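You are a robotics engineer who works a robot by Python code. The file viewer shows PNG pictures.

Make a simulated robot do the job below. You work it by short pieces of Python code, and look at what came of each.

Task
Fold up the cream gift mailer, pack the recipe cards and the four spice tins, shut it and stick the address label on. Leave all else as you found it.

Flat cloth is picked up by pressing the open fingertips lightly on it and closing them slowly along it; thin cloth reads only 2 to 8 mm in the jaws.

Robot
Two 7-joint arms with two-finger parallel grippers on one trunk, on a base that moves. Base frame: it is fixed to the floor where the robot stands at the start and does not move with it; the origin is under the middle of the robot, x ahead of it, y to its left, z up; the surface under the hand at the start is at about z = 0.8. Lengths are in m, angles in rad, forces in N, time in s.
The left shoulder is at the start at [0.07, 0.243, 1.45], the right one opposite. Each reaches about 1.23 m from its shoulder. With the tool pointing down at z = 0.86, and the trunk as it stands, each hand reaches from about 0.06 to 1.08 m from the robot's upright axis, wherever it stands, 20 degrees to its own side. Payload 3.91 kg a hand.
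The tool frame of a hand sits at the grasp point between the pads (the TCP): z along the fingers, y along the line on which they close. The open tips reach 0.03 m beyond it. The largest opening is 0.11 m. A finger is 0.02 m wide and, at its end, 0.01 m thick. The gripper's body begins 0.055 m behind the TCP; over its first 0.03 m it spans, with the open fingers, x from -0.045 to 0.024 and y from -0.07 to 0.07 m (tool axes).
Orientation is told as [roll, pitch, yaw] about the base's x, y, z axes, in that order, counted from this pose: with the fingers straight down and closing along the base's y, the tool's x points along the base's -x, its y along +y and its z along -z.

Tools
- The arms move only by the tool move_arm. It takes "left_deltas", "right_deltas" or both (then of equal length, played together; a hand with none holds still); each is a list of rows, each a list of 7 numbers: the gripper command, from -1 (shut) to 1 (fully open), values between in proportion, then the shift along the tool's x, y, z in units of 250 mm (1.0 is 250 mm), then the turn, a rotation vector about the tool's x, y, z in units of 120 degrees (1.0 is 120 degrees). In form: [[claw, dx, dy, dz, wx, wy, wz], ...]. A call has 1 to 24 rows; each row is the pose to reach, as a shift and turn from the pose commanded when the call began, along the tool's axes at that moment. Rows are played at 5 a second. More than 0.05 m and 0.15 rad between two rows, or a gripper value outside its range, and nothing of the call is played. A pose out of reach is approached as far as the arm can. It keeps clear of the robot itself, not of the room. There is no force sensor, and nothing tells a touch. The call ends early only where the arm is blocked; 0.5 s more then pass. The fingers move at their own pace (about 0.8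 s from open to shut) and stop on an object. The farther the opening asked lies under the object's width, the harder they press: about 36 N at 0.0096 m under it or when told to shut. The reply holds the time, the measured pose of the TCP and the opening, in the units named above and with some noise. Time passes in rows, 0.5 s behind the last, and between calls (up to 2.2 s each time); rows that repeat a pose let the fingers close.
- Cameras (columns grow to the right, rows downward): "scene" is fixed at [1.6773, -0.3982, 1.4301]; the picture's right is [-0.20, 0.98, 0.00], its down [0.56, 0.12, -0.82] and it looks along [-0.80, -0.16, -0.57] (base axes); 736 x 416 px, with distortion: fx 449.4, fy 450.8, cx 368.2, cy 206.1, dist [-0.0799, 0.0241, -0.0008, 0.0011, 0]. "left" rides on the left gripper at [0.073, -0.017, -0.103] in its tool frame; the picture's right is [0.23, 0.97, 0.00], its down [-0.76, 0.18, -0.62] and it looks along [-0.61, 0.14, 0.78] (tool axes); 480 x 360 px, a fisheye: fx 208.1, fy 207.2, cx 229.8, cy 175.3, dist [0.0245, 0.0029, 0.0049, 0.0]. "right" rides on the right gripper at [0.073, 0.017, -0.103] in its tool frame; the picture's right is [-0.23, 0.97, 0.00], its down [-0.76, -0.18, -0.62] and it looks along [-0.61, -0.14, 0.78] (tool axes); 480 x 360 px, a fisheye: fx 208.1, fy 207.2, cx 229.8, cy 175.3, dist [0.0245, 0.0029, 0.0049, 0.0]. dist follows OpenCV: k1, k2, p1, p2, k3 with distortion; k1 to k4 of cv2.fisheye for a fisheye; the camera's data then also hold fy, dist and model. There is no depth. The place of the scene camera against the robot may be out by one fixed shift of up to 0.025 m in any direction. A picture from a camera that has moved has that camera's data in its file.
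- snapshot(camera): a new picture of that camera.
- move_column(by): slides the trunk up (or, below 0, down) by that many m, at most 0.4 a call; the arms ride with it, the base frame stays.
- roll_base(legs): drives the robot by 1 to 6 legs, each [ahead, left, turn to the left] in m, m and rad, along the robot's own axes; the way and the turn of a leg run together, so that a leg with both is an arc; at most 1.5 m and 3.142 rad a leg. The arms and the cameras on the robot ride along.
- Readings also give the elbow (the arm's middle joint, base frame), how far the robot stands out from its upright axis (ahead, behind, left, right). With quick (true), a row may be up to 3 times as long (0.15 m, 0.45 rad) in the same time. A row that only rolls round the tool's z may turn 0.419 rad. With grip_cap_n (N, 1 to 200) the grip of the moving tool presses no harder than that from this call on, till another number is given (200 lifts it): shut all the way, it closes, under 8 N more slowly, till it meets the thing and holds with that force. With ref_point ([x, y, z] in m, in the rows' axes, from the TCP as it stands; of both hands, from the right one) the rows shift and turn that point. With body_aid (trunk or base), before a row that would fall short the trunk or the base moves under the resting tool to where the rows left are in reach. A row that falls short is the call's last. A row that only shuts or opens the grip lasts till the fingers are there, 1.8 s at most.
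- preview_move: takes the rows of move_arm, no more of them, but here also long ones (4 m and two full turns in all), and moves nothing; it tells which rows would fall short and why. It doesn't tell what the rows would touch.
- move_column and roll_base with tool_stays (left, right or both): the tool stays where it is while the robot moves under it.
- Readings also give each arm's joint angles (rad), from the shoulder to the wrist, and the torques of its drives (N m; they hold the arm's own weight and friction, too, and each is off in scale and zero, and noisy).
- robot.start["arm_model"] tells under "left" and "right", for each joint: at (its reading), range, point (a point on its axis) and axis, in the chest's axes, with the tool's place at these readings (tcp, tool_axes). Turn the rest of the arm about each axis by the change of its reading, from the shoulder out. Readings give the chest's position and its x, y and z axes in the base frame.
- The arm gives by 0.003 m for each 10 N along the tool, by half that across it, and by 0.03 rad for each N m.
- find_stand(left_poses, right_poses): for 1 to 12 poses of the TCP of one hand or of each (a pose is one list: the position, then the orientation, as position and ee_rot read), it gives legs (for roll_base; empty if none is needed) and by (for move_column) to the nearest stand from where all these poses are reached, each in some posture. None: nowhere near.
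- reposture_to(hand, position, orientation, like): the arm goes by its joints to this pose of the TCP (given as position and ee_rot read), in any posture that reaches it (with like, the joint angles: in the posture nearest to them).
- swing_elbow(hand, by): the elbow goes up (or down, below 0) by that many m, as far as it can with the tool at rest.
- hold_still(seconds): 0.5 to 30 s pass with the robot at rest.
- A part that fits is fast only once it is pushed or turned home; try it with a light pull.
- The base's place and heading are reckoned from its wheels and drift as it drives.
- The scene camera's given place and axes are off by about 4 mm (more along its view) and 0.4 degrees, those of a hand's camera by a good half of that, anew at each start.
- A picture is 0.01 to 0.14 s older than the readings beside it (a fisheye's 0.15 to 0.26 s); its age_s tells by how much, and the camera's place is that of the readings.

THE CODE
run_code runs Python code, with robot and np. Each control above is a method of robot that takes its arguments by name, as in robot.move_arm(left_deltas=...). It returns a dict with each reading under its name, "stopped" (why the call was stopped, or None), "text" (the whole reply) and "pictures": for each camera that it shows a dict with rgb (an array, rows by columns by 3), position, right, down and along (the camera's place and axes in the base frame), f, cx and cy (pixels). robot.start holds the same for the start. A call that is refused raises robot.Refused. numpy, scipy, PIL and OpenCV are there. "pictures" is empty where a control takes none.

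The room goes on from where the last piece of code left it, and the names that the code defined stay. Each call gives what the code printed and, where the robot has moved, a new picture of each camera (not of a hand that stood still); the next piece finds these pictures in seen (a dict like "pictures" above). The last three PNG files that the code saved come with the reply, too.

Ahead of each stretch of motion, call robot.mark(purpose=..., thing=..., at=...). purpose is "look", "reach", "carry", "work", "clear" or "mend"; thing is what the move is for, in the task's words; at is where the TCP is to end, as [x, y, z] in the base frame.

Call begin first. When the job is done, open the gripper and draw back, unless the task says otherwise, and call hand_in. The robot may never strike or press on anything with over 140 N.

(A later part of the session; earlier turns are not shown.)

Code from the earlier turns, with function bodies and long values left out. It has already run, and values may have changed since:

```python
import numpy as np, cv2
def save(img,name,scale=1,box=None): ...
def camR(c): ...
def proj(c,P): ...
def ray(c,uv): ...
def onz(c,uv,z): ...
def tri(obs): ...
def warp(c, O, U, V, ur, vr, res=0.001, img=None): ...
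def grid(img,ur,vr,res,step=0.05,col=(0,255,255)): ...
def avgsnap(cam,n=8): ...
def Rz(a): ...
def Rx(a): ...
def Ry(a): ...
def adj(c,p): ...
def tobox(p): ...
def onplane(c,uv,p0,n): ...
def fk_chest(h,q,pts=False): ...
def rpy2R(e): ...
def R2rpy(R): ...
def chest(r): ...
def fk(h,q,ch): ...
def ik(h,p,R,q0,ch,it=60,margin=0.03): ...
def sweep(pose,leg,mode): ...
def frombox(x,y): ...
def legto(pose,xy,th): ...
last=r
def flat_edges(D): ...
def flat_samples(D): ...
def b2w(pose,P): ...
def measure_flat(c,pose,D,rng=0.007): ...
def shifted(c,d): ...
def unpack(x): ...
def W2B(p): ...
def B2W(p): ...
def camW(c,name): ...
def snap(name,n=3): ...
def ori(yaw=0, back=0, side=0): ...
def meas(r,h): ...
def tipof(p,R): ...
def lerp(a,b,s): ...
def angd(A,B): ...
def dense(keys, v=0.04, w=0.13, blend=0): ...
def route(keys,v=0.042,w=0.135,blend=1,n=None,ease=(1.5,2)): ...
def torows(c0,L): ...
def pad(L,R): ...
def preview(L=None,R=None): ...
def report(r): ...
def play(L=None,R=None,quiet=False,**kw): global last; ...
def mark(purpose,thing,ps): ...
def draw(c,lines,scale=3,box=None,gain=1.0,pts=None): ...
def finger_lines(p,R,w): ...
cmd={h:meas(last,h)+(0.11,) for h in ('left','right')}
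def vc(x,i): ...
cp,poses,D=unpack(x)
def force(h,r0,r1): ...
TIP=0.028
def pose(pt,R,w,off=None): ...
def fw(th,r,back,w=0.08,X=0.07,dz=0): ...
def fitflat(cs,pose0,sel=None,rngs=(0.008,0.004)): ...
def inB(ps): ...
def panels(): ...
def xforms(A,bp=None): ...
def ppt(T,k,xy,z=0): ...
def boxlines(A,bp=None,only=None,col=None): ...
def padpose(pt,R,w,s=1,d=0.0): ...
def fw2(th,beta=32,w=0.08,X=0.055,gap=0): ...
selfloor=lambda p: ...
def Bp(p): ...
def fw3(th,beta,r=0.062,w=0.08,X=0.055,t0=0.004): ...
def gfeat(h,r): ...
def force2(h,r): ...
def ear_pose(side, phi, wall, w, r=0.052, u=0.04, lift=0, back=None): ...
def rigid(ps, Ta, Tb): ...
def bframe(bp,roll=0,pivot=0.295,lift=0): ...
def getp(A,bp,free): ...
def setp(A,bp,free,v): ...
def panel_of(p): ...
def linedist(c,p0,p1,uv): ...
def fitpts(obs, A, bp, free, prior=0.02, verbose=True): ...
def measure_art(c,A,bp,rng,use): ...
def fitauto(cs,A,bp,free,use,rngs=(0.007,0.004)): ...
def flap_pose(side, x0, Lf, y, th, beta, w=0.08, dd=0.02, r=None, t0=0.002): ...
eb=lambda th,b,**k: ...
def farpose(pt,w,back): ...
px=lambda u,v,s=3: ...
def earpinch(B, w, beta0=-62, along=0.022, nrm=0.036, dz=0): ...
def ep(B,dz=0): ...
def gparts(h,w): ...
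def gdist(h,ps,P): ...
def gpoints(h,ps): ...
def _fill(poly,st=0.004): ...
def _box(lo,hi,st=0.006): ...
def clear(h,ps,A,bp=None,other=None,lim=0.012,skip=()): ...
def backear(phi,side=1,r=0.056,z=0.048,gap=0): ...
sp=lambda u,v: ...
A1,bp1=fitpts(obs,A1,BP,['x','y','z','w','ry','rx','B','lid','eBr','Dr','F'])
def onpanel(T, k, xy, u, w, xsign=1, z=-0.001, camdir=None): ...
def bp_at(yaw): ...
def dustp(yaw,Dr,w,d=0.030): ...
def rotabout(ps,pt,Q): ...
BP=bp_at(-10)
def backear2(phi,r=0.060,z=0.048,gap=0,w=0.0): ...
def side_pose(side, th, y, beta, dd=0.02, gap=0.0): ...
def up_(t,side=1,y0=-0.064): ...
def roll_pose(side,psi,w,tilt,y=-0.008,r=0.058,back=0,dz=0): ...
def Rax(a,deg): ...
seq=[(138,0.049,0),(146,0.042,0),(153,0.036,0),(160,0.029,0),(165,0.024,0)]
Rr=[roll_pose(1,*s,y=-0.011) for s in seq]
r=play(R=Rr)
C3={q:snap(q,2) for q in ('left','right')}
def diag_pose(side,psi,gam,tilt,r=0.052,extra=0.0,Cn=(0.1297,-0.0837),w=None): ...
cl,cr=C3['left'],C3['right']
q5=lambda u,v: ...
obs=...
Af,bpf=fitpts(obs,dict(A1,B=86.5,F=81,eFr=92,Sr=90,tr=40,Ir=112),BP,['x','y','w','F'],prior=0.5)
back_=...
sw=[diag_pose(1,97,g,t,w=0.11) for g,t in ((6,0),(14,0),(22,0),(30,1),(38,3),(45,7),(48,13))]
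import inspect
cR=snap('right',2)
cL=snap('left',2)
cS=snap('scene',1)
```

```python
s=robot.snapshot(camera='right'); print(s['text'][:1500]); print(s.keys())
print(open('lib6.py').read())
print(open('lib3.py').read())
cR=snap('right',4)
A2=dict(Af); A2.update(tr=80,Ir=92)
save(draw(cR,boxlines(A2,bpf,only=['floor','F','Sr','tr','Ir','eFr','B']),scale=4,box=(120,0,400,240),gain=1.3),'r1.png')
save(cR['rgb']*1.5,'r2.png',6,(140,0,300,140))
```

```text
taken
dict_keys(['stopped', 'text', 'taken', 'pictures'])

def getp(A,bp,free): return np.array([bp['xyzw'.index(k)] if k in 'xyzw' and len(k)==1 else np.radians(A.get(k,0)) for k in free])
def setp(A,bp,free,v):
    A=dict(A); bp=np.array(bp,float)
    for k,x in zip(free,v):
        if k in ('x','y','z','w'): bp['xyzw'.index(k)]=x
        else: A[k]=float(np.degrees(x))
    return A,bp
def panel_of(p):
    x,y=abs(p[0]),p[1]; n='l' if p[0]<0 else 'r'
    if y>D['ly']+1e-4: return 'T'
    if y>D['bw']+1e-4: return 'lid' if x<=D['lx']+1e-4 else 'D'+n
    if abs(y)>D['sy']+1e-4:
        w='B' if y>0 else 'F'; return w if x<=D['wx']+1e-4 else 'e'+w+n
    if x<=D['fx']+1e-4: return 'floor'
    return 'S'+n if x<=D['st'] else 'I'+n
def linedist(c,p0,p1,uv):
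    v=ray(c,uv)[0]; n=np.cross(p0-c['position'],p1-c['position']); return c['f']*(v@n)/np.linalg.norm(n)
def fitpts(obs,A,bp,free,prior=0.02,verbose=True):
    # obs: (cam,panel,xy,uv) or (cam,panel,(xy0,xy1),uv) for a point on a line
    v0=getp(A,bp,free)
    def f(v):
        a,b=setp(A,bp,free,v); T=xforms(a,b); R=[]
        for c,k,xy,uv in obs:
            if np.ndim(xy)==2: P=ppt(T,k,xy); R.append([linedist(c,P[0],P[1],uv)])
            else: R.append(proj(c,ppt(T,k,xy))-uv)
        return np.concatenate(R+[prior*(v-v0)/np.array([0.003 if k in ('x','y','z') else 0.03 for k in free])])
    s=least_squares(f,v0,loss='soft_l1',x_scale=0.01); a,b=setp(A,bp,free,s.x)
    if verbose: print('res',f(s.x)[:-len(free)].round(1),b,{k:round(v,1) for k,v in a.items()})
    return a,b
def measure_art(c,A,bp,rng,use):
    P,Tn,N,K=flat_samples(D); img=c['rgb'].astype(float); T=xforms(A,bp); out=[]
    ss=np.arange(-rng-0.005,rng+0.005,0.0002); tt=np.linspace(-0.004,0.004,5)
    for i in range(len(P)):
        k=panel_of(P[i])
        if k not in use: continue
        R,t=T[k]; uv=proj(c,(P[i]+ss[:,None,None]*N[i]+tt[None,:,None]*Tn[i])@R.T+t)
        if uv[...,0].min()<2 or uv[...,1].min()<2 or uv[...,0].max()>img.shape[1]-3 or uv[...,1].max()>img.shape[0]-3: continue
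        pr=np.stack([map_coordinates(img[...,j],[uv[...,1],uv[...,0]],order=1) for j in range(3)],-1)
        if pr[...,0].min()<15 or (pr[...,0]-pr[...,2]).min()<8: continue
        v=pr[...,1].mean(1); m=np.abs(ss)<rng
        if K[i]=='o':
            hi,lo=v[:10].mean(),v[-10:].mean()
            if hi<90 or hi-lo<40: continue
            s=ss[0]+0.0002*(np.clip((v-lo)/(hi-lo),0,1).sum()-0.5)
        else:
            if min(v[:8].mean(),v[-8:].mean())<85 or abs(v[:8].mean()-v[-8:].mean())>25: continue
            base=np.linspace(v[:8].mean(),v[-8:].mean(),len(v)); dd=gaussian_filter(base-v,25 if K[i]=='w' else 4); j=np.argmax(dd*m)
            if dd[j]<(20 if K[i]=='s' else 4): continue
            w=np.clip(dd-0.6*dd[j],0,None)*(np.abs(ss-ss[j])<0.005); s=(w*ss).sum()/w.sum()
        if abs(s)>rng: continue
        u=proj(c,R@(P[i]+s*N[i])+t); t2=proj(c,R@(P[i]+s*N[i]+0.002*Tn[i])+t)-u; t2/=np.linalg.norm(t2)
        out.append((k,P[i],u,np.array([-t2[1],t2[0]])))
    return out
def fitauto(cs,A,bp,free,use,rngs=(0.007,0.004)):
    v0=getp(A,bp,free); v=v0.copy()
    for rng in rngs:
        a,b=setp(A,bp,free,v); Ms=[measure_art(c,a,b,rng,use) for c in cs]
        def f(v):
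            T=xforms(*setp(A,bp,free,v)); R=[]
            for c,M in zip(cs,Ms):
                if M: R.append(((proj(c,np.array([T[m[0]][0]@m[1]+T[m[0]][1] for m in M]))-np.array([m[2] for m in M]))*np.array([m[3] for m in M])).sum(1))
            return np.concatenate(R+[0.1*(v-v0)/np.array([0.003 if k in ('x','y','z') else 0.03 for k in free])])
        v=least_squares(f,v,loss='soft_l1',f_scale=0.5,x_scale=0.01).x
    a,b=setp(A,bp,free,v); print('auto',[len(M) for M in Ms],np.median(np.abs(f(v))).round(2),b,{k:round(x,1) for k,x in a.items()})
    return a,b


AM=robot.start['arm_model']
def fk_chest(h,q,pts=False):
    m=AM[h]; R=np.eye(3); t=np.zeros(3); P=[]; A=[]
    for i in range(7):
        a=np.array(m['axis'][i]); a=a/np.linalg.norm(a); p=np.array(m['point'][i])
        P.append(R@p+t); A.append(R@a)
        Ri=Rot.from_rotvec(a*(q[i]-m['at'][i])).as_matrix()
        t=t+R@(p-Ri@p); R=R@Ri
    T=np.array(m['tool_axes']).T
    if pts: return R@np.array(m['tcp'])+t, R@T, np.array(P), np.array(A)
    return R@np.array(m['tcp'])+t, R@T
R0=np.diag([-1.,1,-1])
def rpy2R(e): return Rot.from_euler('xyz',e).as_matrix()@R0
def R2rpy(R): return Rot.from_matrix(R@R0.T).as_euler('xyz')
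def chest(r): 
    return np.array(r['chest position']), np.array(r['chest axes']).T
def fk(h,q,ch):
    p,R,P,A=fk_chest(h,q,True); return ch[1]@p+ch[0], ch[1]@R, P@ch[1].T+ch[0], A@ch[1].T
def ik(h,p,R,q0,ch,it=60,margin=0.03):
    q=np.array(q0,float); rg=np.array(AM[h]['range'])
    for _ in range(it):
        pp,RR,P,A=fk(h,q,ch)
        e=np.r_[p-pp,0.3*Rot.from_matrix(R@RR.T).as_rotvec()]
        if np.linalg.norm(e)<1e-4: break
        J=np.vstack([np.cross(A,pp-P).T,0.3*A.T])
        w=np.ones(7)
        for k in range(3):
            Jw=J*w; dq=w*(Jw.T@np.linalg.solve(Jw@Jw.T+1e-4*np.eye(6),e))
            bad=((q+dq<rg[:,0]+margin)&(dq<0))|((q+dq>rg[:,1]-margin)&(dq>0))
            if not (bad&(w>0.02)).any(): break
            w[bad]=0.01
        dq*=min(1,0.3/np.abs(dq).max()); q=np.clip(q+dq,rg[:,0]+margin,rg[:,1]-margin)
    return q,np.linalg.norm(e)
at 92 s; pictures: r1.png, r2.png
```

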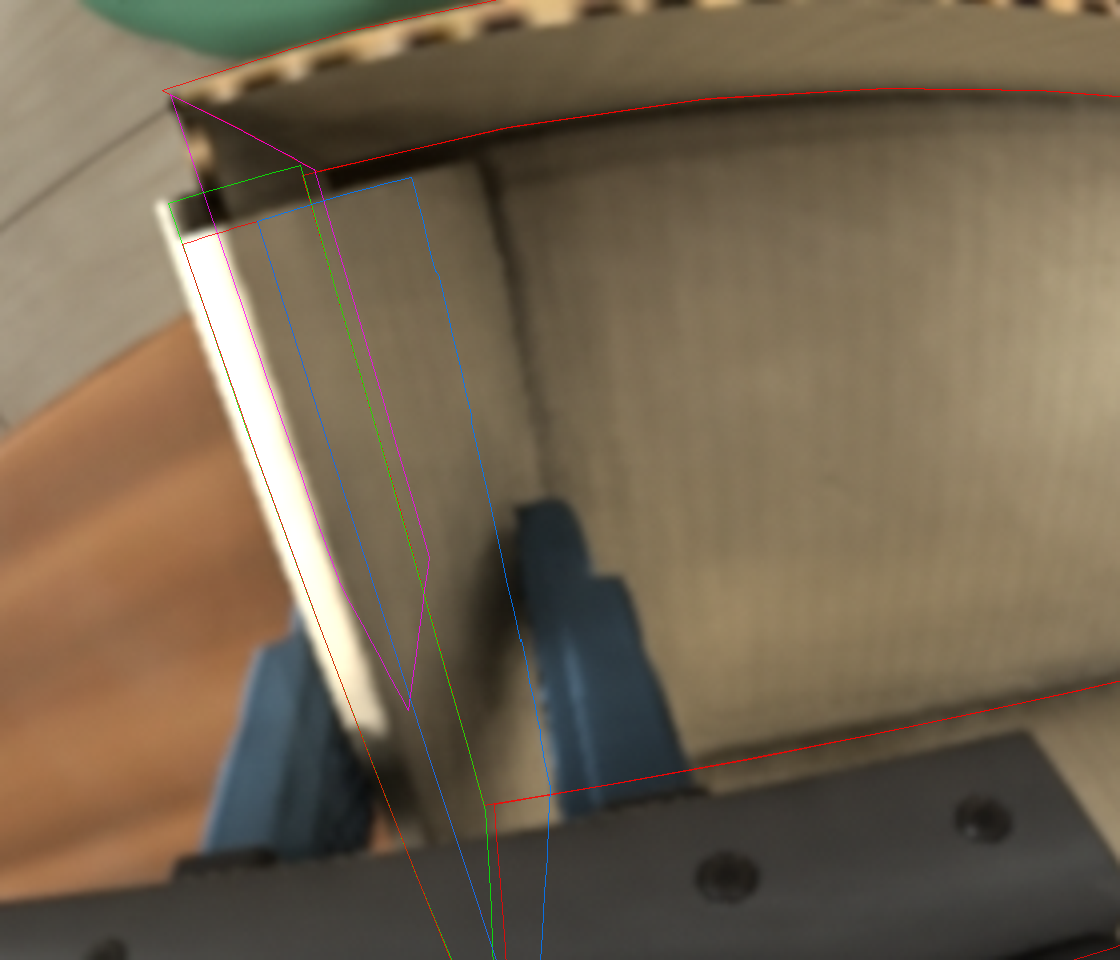

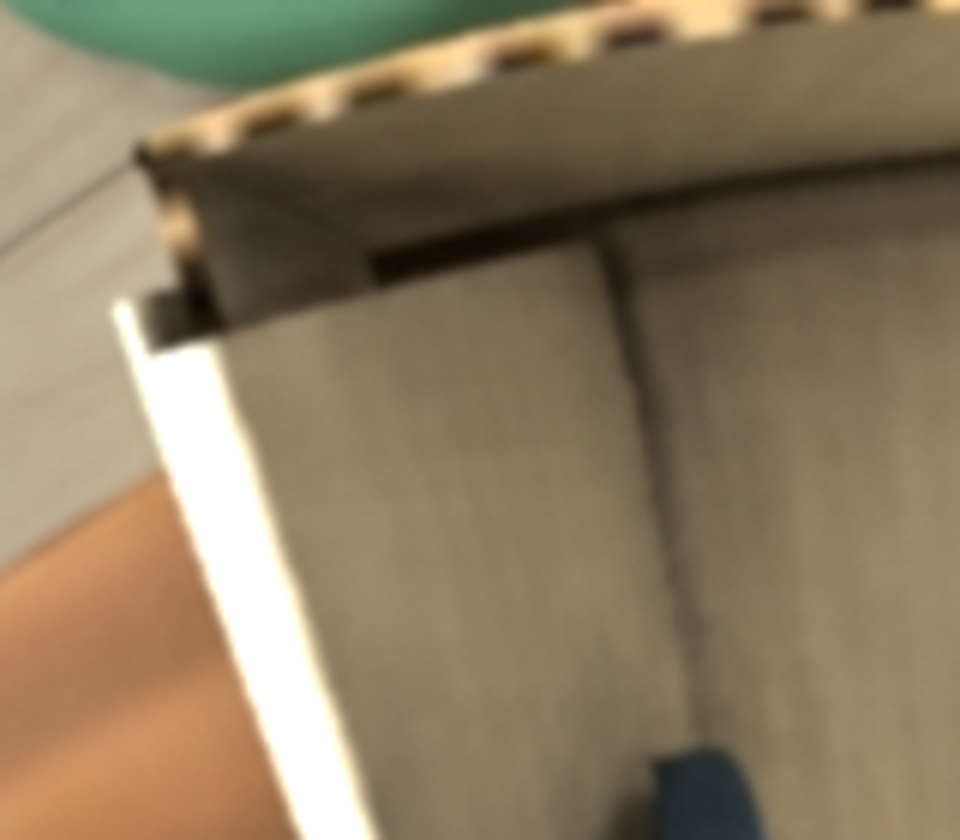

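```python
q6=lambda u,v:np.array([u/6+140-0.5,v/6-0.5])
obs=[(cR,'Ir',(D['si'],-0.076),q6(600,238)),(cR,'Ir',(D['st'],-0.079),q6(220,340)),(cR,'tr',(D['so'],-0.079),q6(148,355)),(cR,'Sr',(D['so'],-0.0832),q6(135,300)),(cR,'F',(D['wx'],-D['fw']),q6(155,160)),
     (cR,'Ir',((D['si'],-0.076),(D['si'],0.076)),q6(700,740))]
a,b=fitpts(obs,A2,bpf,['Sr','tr','Ir','F'])
T=xforms(a,b); 
def toB(P,bp): return (np.atleast_2d(P)-np.array(bp[:3]))@Rz(bp[3])
print('bottom of inner wall (blank frame)',toB(ppt(T,'Ir',[(D['si'],-0.076),(D['si'],0.076),(D['si']+0.0025,0.04),(D['st'],0)]),b))
save(draw(cR,boxlines(a,b,only=['floor','F','Sr','tr','Ir','eFr','B']),scale=4,box=(120,0,400,240),gain=1.3),'r1.png')
print(cR['position'], cmd['right'][0]+cmd['right'][1]@np.array([0.073,0.017,-0.103]))
```

```text
res [-0.1  1.4  0.4  1.4  1.   2.  -0.3  1.  -4.   0.3  0.3] [-0.0123 -0.0906  0.002  -0.1857] {'F': 82.4, 'eFr': 92, 'eFl': -30, 'eBl': 95, 'B': 86.5, 'eBr': 89, 'Dr': 0, 'ry': 0, 'rx': 0, 'lid': 0.8, 'Sr': 90.0, 'tr': 47.8, 'Ir': 113.9}
bottom of inner wall (blank frame) [[ 0.0971 -0.076   0.0101]
 [ 0.0971  0.076   0.0101]
 [ 0.0964  0.04    0.0077]
 [ 0.1219  0.      0.0854]]
[ 0.0731 -0.1906  0.1619] [ 0.0725 -0.1929  0.1577]
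at 92 s; pictures: r1.png
```

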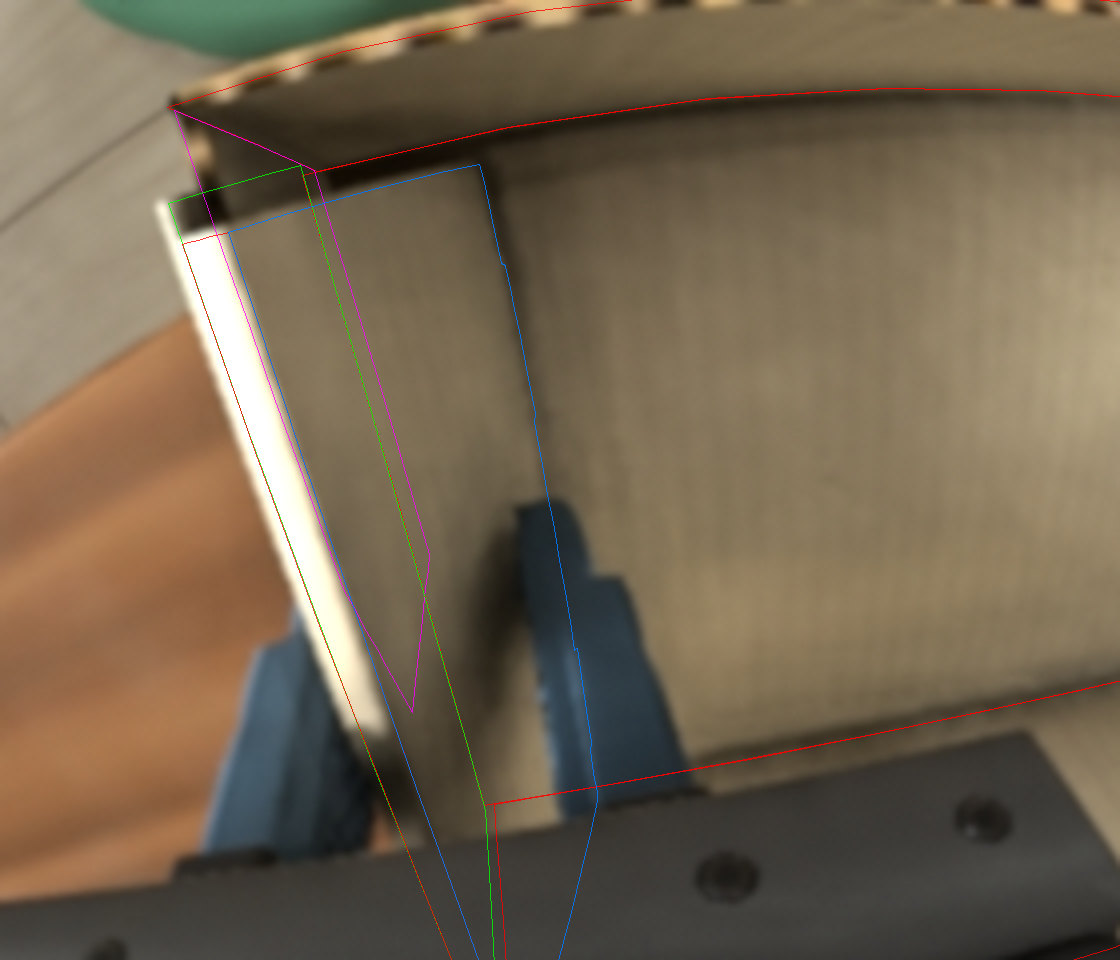

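```python
BP=np.array([-0.0121,-0.0912,0.002,-0.182])
def cpt(psi,r=0.052):
    p=np.radians(psi); h2=np.array([D['fx']-0.008*np.sin(p/2),0.0813+0.008*np.cos(p/2)])
    return h2+r*np.array([-np.sin(p),np.cos(p)])+0.0015*np.array([np.cos(p),np.sin(p)])
def swing(side,psi,gam,y,gap=0.0,r=0.052):
    c=cpt(psi,r); g_=np.radians(gam); xin=c[0]-0.01*np.sin(g_); g=(0.1297+gap-xin+0.01*np.sin(g_))/np.cos(g_); w=g-0.004
    return inB(pose([side*xin,y,c[1]],Rz(-side*g_)@ori(0,0,0),w,(0,side*(w/2+0.002),TIP)))
K=[swing(1,157,0,-0.011,0.001,0.054),swing(1,148,3,-0.012,0.002),swing(1,140,10,-0.013,0.002),swing(1,134,18,-0.014,0.002),swing(1,131,26,-0.016,0.002),swing(1,130,34,-0.018,0.002),swing(1,130,42,-0.020,0.002),swing(1,130,48,-0.022,0.002)]
K2=[diag_pose(1,130,48,0,extra=0.008),diag_pose(1,130,48,0,extra=0.002),diag_pose(1,131,48,0)]
K3=[diag_pose(1,p,48,0) for p in (136,142,148,154,159,163,165)]
for k,ps_ in [(k,None) for k in [cmd['right']]+K+K2+K3]:
    print(toB(tipof(k[0],k[1]),BP).round(4),round(k[2],4))
for k,psi in zip(K,(157,148,140,134,131,130,130,130)):
    print(psi,clear('right',k,dict(a,tr=47,Ir=psi-47),BP,cmd['left']))
for k,psi in zip(K2+K3,(130,130,131,136,142,148,154,159,163,165)):
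    print(psi,clear('right',k,dict(a,F=87,tr=psi*0.42,Ir=psi*0.58),BP,cmd['left']))
preview(None,K+K2+K3)
```

```text
[[ 0.1181 -0.0116  0.0247]] 0.024
[[ 0.1141 -0.011   0.0318]] 0.0291
[[ 0.1115 -0.0131  0.0382]] 0.0374
[[ 0.1088 -0.0174  0.0432]] 0.0461
[[ 0.1069 -0.0231  0.0474]] 0.0547
[[ 0.106  -0.0306  0.0496]] 0.0628
[[ 0.1058 -0.0393  0.0504]] 0.072
[[ 0.1058 -0.0494  0.0504]] 0.0838
[[ 0.1058 -0.059   0.0504]] 0.0957
[[ 0.1037 -0.0549  0.0504]] 0.0896
[[ 0.1017 -0.0526  0.0504]] 0.0836
[[ 0.1013 -0.0522  0.0496]] 0.0808
[[ 0.1028 -0.0538  0.0459]] 0.0765
[[ 0.1047 -0.0559  0.0419]] 0.0707
[[ 0.1068 -0.0583  0.0382]] 0.0644
[[ 0.1091 -0.0608  0.035 ]] 0.0575
[[ 0.1111 -0.0631  0.0327]] 0.0515
[[ 0.1128 -0.0649  0.0312]] 0.0465
[[ 0.1137 -0.0659  0.0305]] 0.0439
157 ['eFr/tip- 7', 'eBr/tip- 8', 'Sr/tip- 2', 'tr/fin- 2', 'Ir/tip+ 2']
148 ['eFr/tip- 8', 'eBr/tip- 12', 'Sr/fin- 3', 'tr/fin- 3', 'Ir/tip+ 0']
140 ['eFr/tip- 8', 'Sr/tip- 3', 'tr/fin- 3', 'Ir/tip+ 1']
134 ['eFr/tip- 7', 'Sr/fin- 3', 'tr/fin- 3', 'Ir/tip+ 1']
131 ['eFr/tip- 7', 'Sr/fin- 3', 'tr/fin- 3', 'Ir/tip+ 1']
130 ['eFr/tip- 6', 'Sr/fin- 3', 'tr/fin- 3', 'Ir/tip+ 1']
130 ['F/tip- 6', 'eFr/tip- 6', 'Sr/tip- 4', 'tr/fin- 7', 'Ir/tip+ 1']
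130 ['F/fin- 11', 'eFr/tip- 12', 'Ir/tip+ 1']
130 ['F/fin- 9', 'eFr/fin- 9', 'Sr/tip- 9', 'tr/fin- 12', 'Ir/tip+ 1']
130 ['F/fin- 3', 'eFr/fin- 3', 'Sr/tip- 3', 'tr/fin- 6', 'Ir/tip+ 1']
131 ['F/fin- 1', 'eFr/fin- 1', 'Sr/tip- 1', 'tr/fin- 4', 'Ir/tip+ 1']
136 ['F/fin- 1', 'eFr/fin- 1', 'Sr/tip- 1', 'tr/fin- 4', 'Ir/tip+ 2']
142 ['F/fin- 1', 'eFr/fin- 1', 'Sr/tip- 1', 'tr/fin- 4', 'Ir/tip+ 1']
148 ['F/fin- 1', 'eFr/fin- 1', 'Sr/tip- 1', 'tr/fin- 4', 'Ir/tip+ 1']
154 ['F/fin- 1', 'eFr/fin- 1', 'Sr/tip- 1', 'tr/fin- 4', 'Ir/tip+ 2']
159 ['F/fin- 1', 'eFr/fin- 1', 'Sr/tip- 1', 'tr/fin- 4', 'Ir/tip+ 2']
163 ['F/fin- 1', 'eFr/fin- 1', 'Sr/tip- 1', 'tr/fin- 4', 'Ir/tip+ 2']
165 ['F/fin- 1', 'eFr/fin- 1', 'Sr/tip- 1', 'tr/fin- 4', 'Ir/tip+ 1']
every row is in reach
at 92 s; pictures: scene
```

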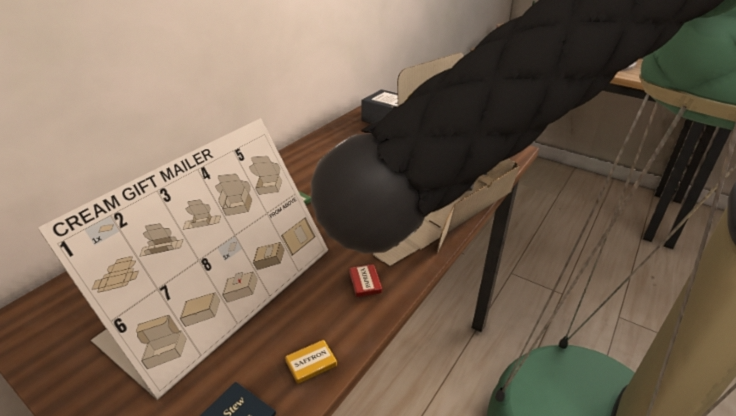

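```python
Kl=[(k[0],k[1],k[2]+0.5*(K[min(i+1,len(K)-1)][2]-k[2])) for i,k in enumerate(K)]
rows=Kl+[diag_pose(1,130,48,0,extra=0.008),diag_pose(1,130,48,0,extra=0.002),diag_pose(1,133,48,0),diag_pose(1,138,48,0),diag_pose(1,144,48,0),diag_pose(1,150,48,0)]
mark('mend','right inner wall of the mailer',rows[-1])
r=play(None,rows)
print(force2('right',r),force2('left',r))
cR=snap('right',3); cL=snap('left',2)
A2=dict(a,F=87,tr=62,Ir=88)
save(draw(cR,boxlines(A2,BP,only=['floor','F','Sr','tr','Ir','eFr','B']),scale=3,box=(40,0,440,260),gain=1.3),'r1.png')
```

```text
left tip [-0.1224 -0.0265  0.018 ] err mm [-0.9 -0.1  1.3] rot [0.9 0.1 0.5] w 0.0022 elb [-0.58 -0.27  0.37] 
   q [0.766, 0.862, -1.618, 2.107, 0.307, -1.206, 1.391] tq [31.2, 4.79, 12.67, 20.9, 1.43, 0.1, -0.51]
right tip [ 0.0833 -0.1695  0.0419] err mm [ 0.  -0.6  2.8] rot [-0.1 -0.5  0.2] w 0.0632 elb [ 0.58 -0.17  0.31] 
   q [0.723, 0.641, -1.602, 2.19, 0.698, -1.546, 2.639] tq [28.93, 7.86, 10.16, 11.63, -0.43, 0.7, 0.13]
t 95.3 stopped None chest [ 0.061 -0.56   0.648] {"right joints allow a turn about the tool's z of": [1.571, -6.283]}
[ 2.1 -1.9  3.8] [-4.6  4.1  6.3]
at 95 s; pictures: scene, right, r1.png
```

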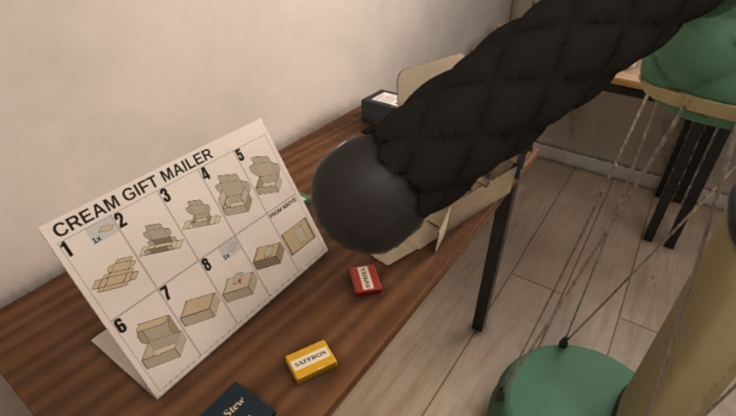

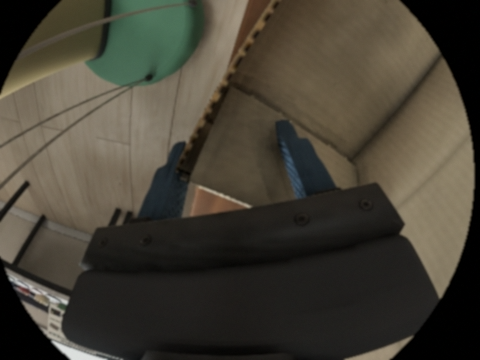

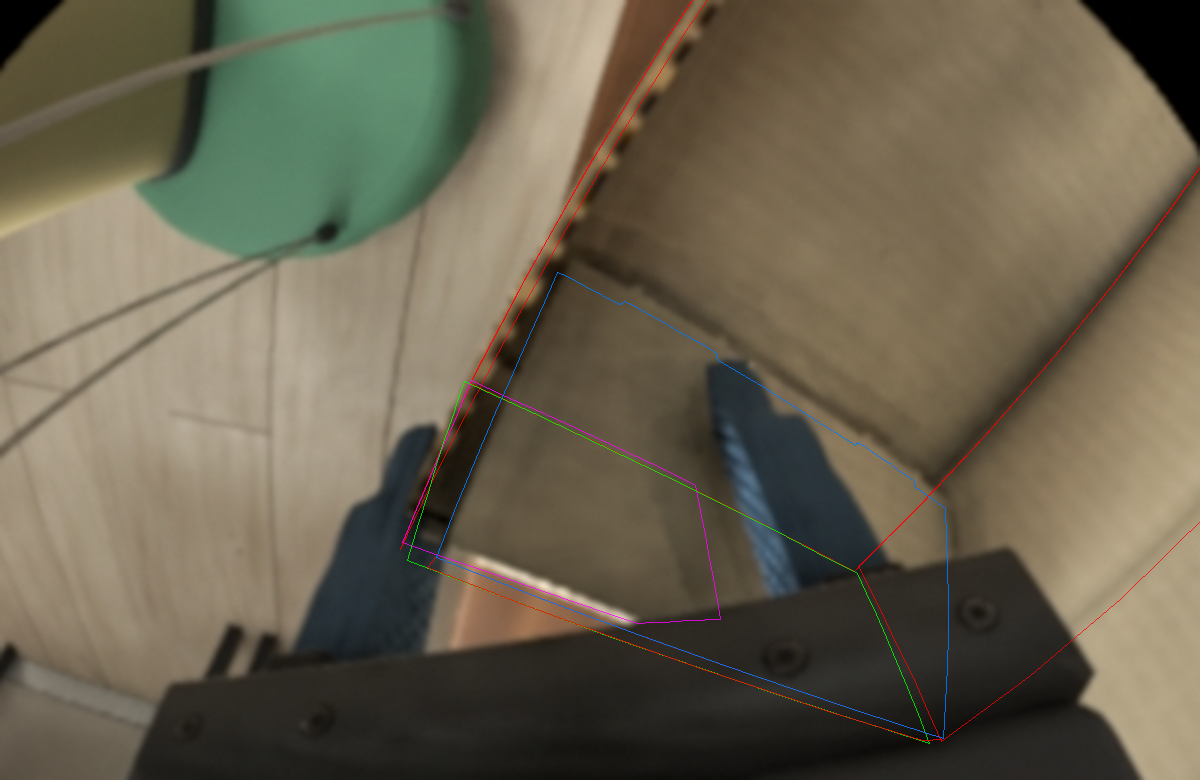

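```python
cR=snap('right',5)
save(cR['rgb']*1.8,'r2.png',6,(150,60,330,230))
save(draw(cL,boxlines(A2,BP),scale=2.5,gain=1.3),'l1.png')
cS=snap('scene',3)
save(draw(cS,boxlines(A2,BP),scale=5,box=(350,110,560,280),gain=1.1),'s1.png')
```

```text
at 95 s; pictures: r2.png, l1.png, s1.png
```

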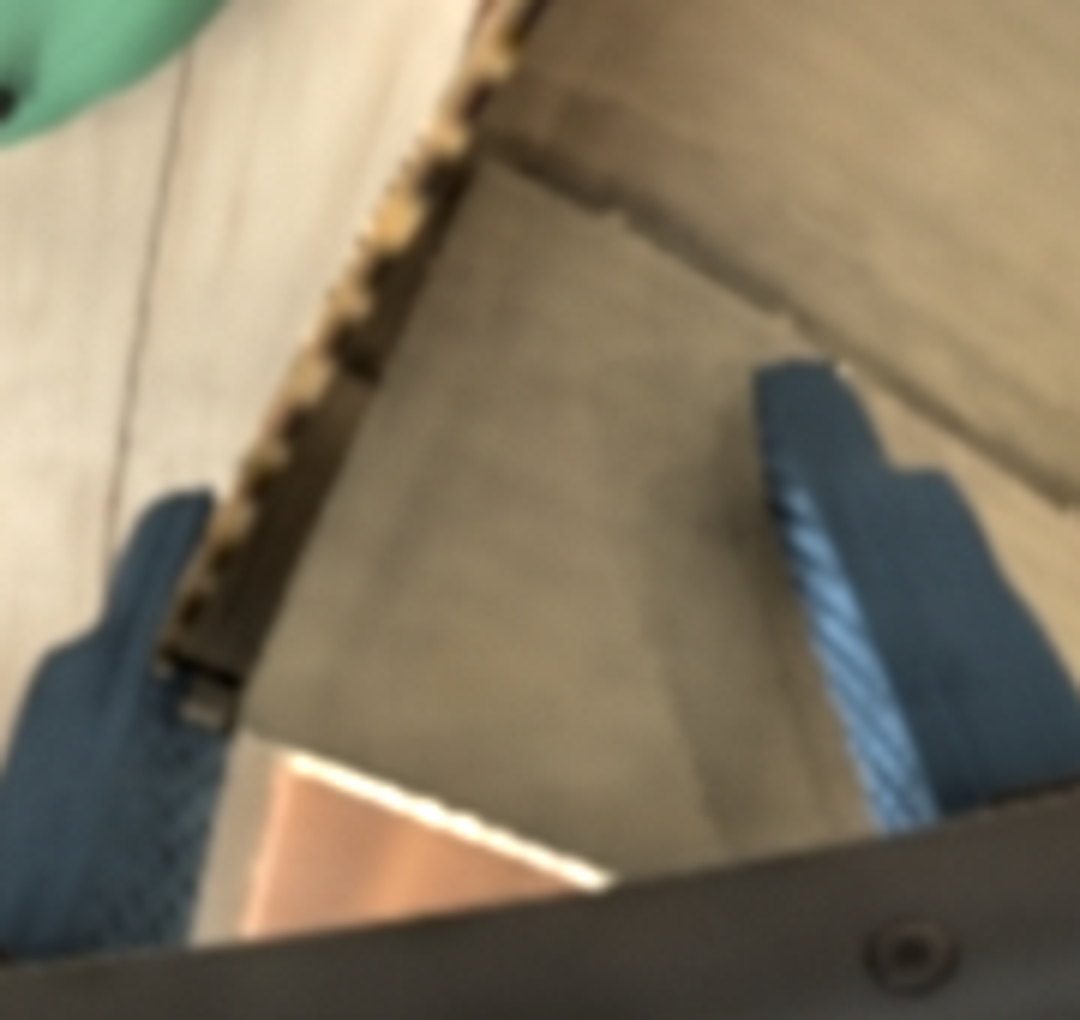

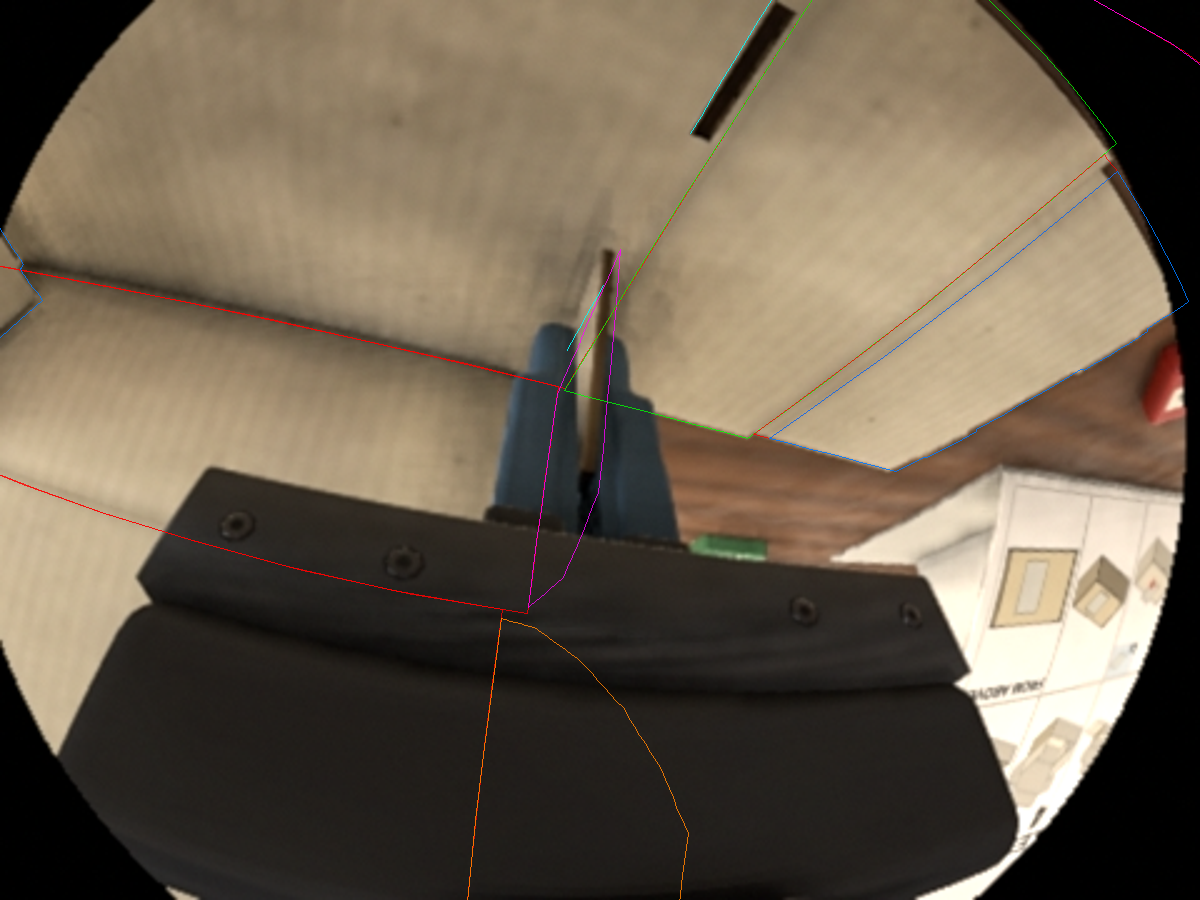

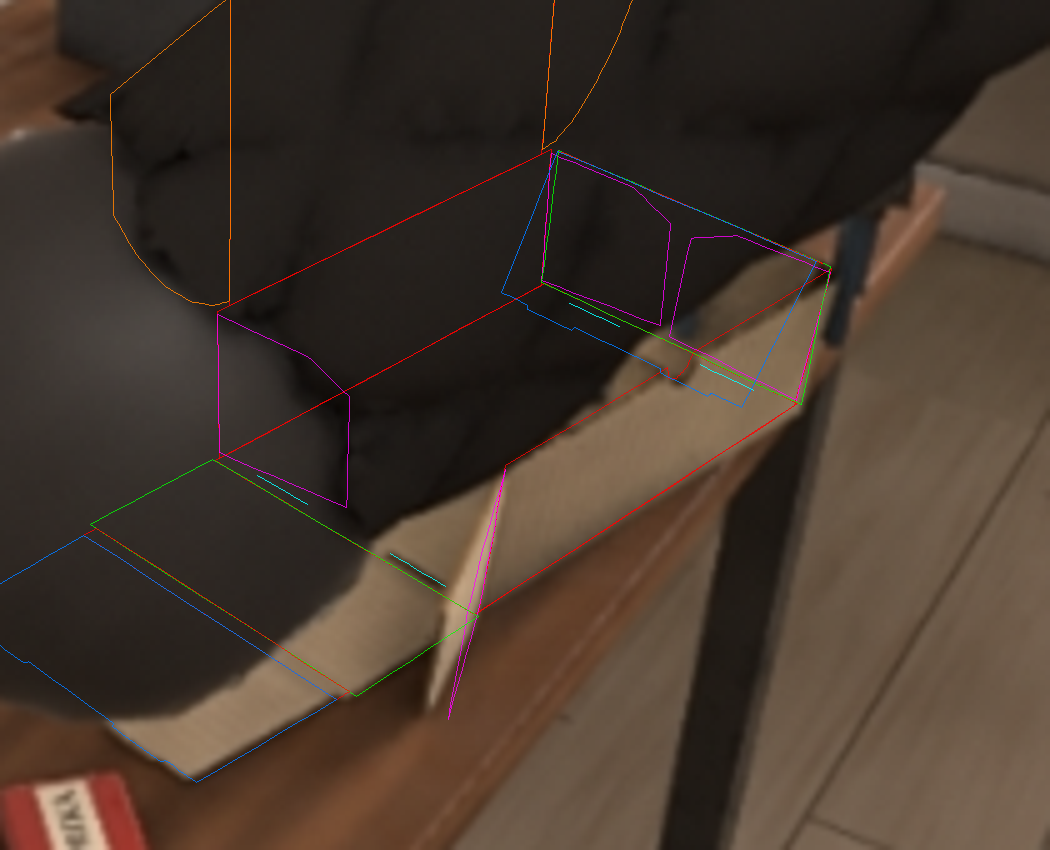

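```python
q=lambda u,v:np.array([u/6+150-0.5,v/6+60-0.5])
obs=[(cR,'Ir',(D['si'],-0.076),q(485,155)),(cR,'Ir',(D['st'],-0.079),q(238,722)),(cR,'Sr',(D['so'],-0.0832),q(185,705)),(cR,'F',(D['wx'],-D['fw']),q(163,655)),
     (cR,'Ir',(D['si']+0.002,-0.057),q(615,208)),(cR,'Ir',(D['si']+0.002,-0.028),q(785,315)),(cR,'F',((0,-D['fw']),(D['wx'],-D['fw'])),q(395,215)),(cR,'F',((0,-D['fw']),(D['wx'],-D['fw'])),q(495,50)),
     (cR,'Ir',((D['st'],-0.079),(D['st'],0.079)),q(590,872))]
a2,b2=fitpts(obs,A2,BP,['Sr','tr','Ir','F'])
a2,b2=fitpts(obs,A2,BP,['Sr','tr','Ir','F','x','y'],prior=0.5)
save(draw(cR,boxlines(a2,b2,only=['floor','F','Sr','tr','Ir','eFr','B'])+finger_lines(*meas(last,'right'),0.0632+0.004),scale=6,box=(150,60,330,230),gain=1.8),'r1.png')
```

```text
res [-1.3 -0.8 -0.9  0.3 -0.5 -0.2 -4.4 13.6 -0.2  0.5  2.2  0.5  0.8 -0.2  1.4] [-0.0121 -0.0912  0.002  -0.182 ] {'F': 86.7, 'eFr': 92, 'eFl': -30, 'eBl': 95, 'B': 86.5, 'eBr': 89, 'Dr': 0, 'ry': 0, 'rx': 0, 'lid': 0.8, 'Sr': 95.7, 'tr': 36.2, 'Ir': 108.7}
res [-0.8 -0.6  0.1 -0.4 -0.9  2.9  1.   0.7  0.1  0.6  2.3  0.5  0.  -1.   2.3] [-0.0223 -0.0888  0.002  -0.182 ] {'F': 86.1, 'eFr': 92, 'eFl': -30, 'eBl': 95, 'B': 86.5, 'eBr': 89, 'Dr': 0, 'ry': 0, 'rx': 0, 'lid': 0.8, 'Sr': 86.7, 'tr': 61.8, 'Ir': 91.8}
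at 95 s; pictures: r1.png
```

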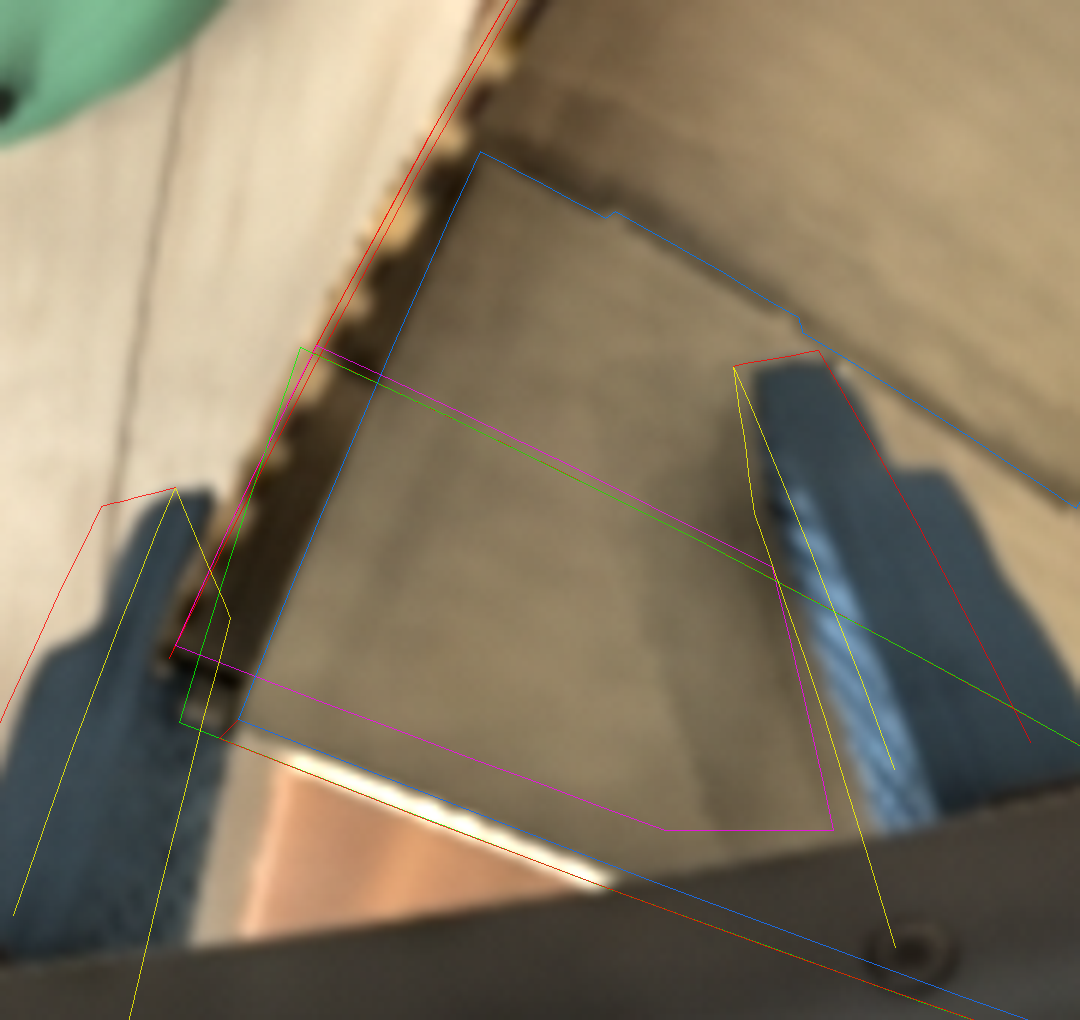

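```python
rows=[diag_pose(1,p,48,0,r=0.051) for p in (155,160,165,169.5,174)]
print([round(k[2],4) for k in rows])
mark('work','right inner wall of the mailer',rows[-1])
r=play(None,rows)
print(force2('right',r),force2('left',r)); print(r['text'][-400:])
cR=snap('right',4)
A2=dict(a,F=87,Sr=90,tr=80,Ir=94)
save(draw(cR,boxlines(A2,BP,only=['floor','F','Sr','tr','Ir','eFr','B']),scale=3,box=(40,0,440,260),gain=1.3),'r1.png')
save(cR['rgb']*1.8,'r2.png',6,(150,60,330,230))
```

```text
[np.float64(0.0557), np.float64(0.0497), np.float64(0.0435), np.float64(0.0378), np.float64(0.0319)]
left tip [-0.1229 -0.0261  0.0179] err mm [-1.2  0.3  1.2] rot [1.  0.3 0.8] w 0.0022 elb [-0.58 -0.27  0.37] 
   q [0.766, 0.862, -1.618, 2.105, 0.305, -1.208, 1.393] tq [30.25, 4.33, 12.62, 22.71, 1.82, 0.21, -0.58]
right tip [ 0.091  -0.181   0.0343] err mm [-0.1  0.7  3.1] rot [-0.1 -0.6  0.2] w 0.0325 elb [ 0.59 -0.18  0.3 ] 
   q [0.705, 0.654, -1.611, 2.199, 0.675, -1.539, 2.641] tq [27.34, 8.52, 9.17, 11.31, -0.25, 0.53, 0.17]
t 96.5 stopped None chest [ 0.061 -0.56   0.648] {"right joints allow a turn about the tool's z of": [1.571, -6.283]}
[ 1.6 -1.3  5.1] [-5.1  6.9  4. ]
8.52, 9.17, 11.31, -0.25, 0.53, 0.17]
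right_elbow: [0.2179, 0.0037, 1.1048]
right joints allow a turn about the tool's z of: [1.571, -6.283]
trunk travel left (down, up): [-0.898, 0.042]
robot x, y, heading: [0.8631, 0.0953, -2.02]
stands out: [0.562, 0.27, 0.711, 0.62]
chest position: [0.8609, 0.0828, 1.4506]
chest axes: [[-0.4358, -0.9, -0.0066], [0.9, -0.4358, -0.0011], [-0.0019, -0.0064, 1.0]]
at 97 s; pictures: scene, right, r1.png, r2.png
```

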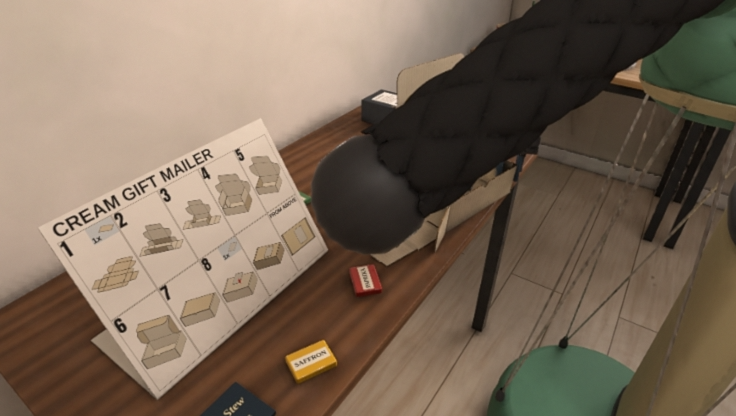

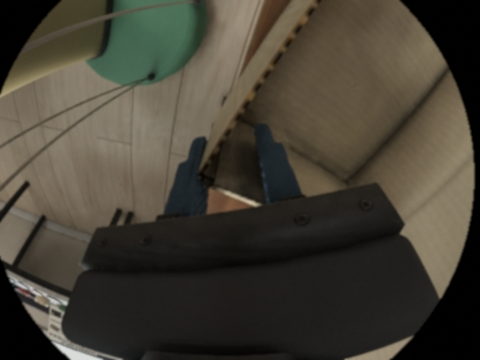

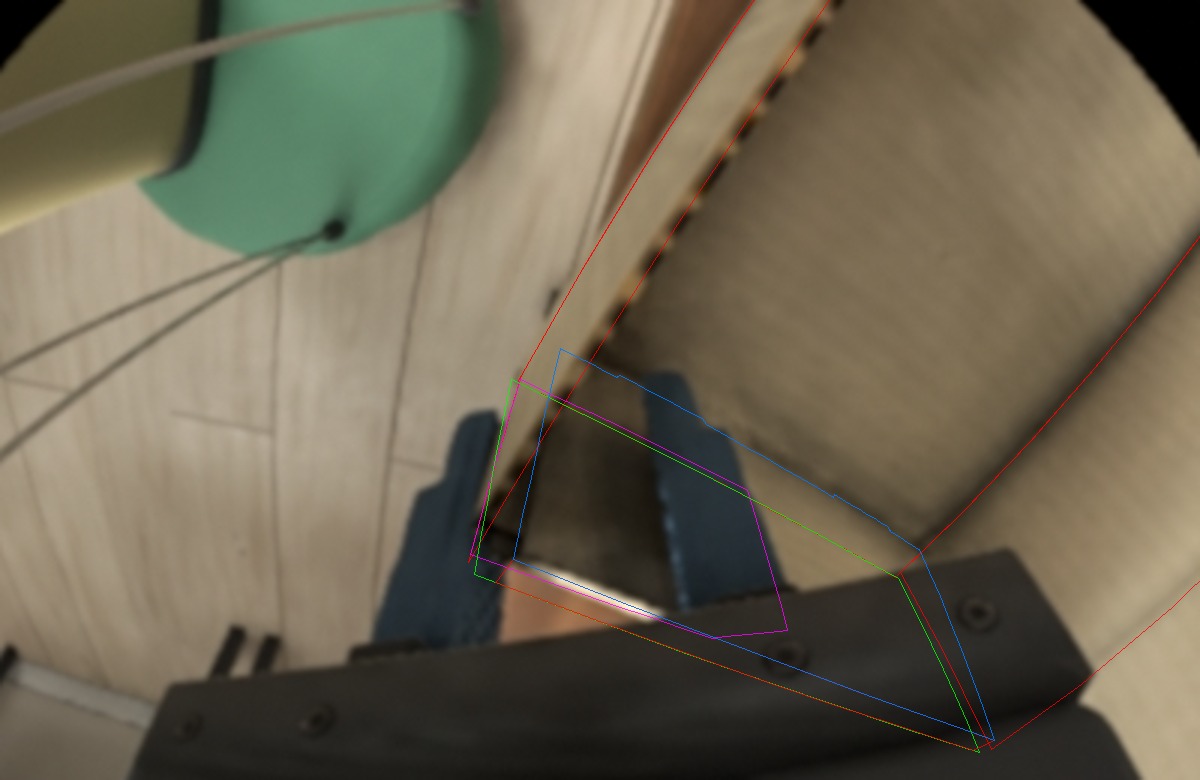

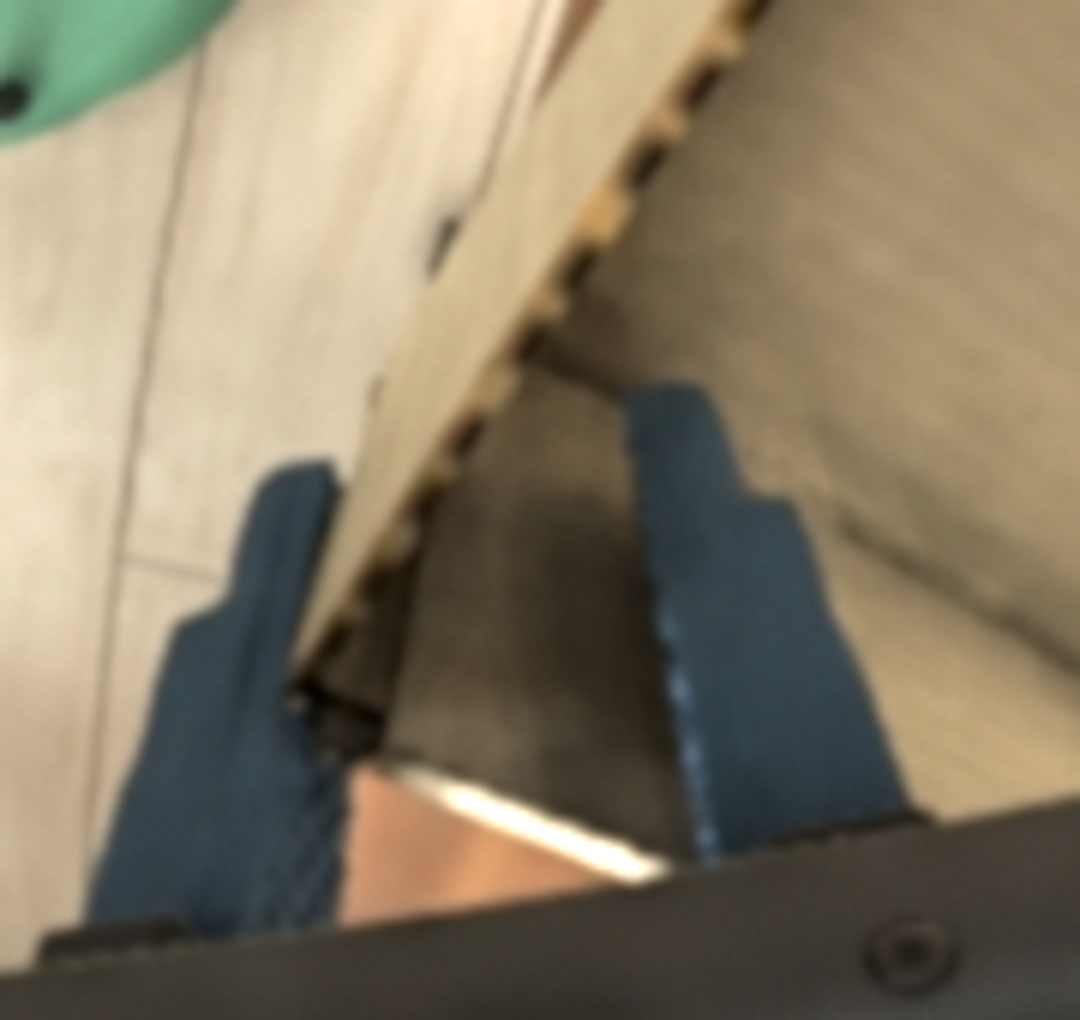

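```python
def shift(ps,d,w=None): return (ps[0]+np.array(d,float),ps[1],ps[2] if w is None else w)
k1=diag_pose(1,178,48,0,r=0.0515); k2=diag_pose(1,180,48,0,r=0.052)
print(k1[2],k2[2])
rows=[k1,shift(k2,[0,0,0],0.021),shift(k2,[0,0,-0.001],0.016),shift(k2,[0,0,-0.002],0.012)]
mark('work','right inner wall of the mailer',rows[-1])
r=play(None,rows)
print(force2('right',r),force2('left',r)); print([k for k in r.keys()])
cR=snap('right',4)
A2=dict(a,F=87,Sr=90,tr=88,Ir=92)
save(draw(cR,boxlines(A2,BP,only=['floor','F','Sr','tr','Ir','eFr','B']),scale=3,box=(40,0,440,260),gain=1.3),'r1.png')
save(cR['rgb']*1.8,'r2.png',5,(170,60,380,230))
```

```text
0.02666785434005088 0.02398498216995647
left tip [-0.1217 -0.0264  0.0177] err mm [-0.3 -0.   1.1] rot [0.8 0.  0.2] w 0.0022 elb [-0.58 -0.27  0.38] 
   q [0.768, 0.86, -1.62, 2.103, 0.309, -1.203, 1.388] tq [30.4, 6.28, 13.14, 20.88, -0.05, -0.2, -0.27]
right tip [ 0.0923 -0.1857  0.0333] err mm [-0.8 -0.6  6. ] rot [-0.  -0.4  1.1] w 0.0256 elb [ 0.59 -0.19  0.31] 
   q [0.71, 0.66, -1.625, 2.204, 0.672, -1.527, 2.632] tq [24.8, 13.82, 7.09, 5.52, -0.07, -0.28, 0.64]
t 97.5 stopped None chest [ 0.061 -0.562  0.649] {"right joints allow a turn about the tool's z of": [1.571, -6.283]}
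[-2.9 -2.7 15.6] [-3.   3.   5.1]
['stopped', 'text', 'clock', 'left_position', 'left_ee_rot', 'left_grip_width', 'left_joint angles', 'left_joint torques', 'left_elbow', 'right_position', 'right_ee_rot', 'right_grip_width', 'right_joint angles', 'right_joint torques', 'right_elbow', "right joints allow a turn about the tool's z of", 'trunk travel left (down, up)', 'robot x, y, heading', 'stands out', 'chest position', 'chest axes', 'pictures']
at 98 s; pictures: scene, right, r1.png, r2.png
```

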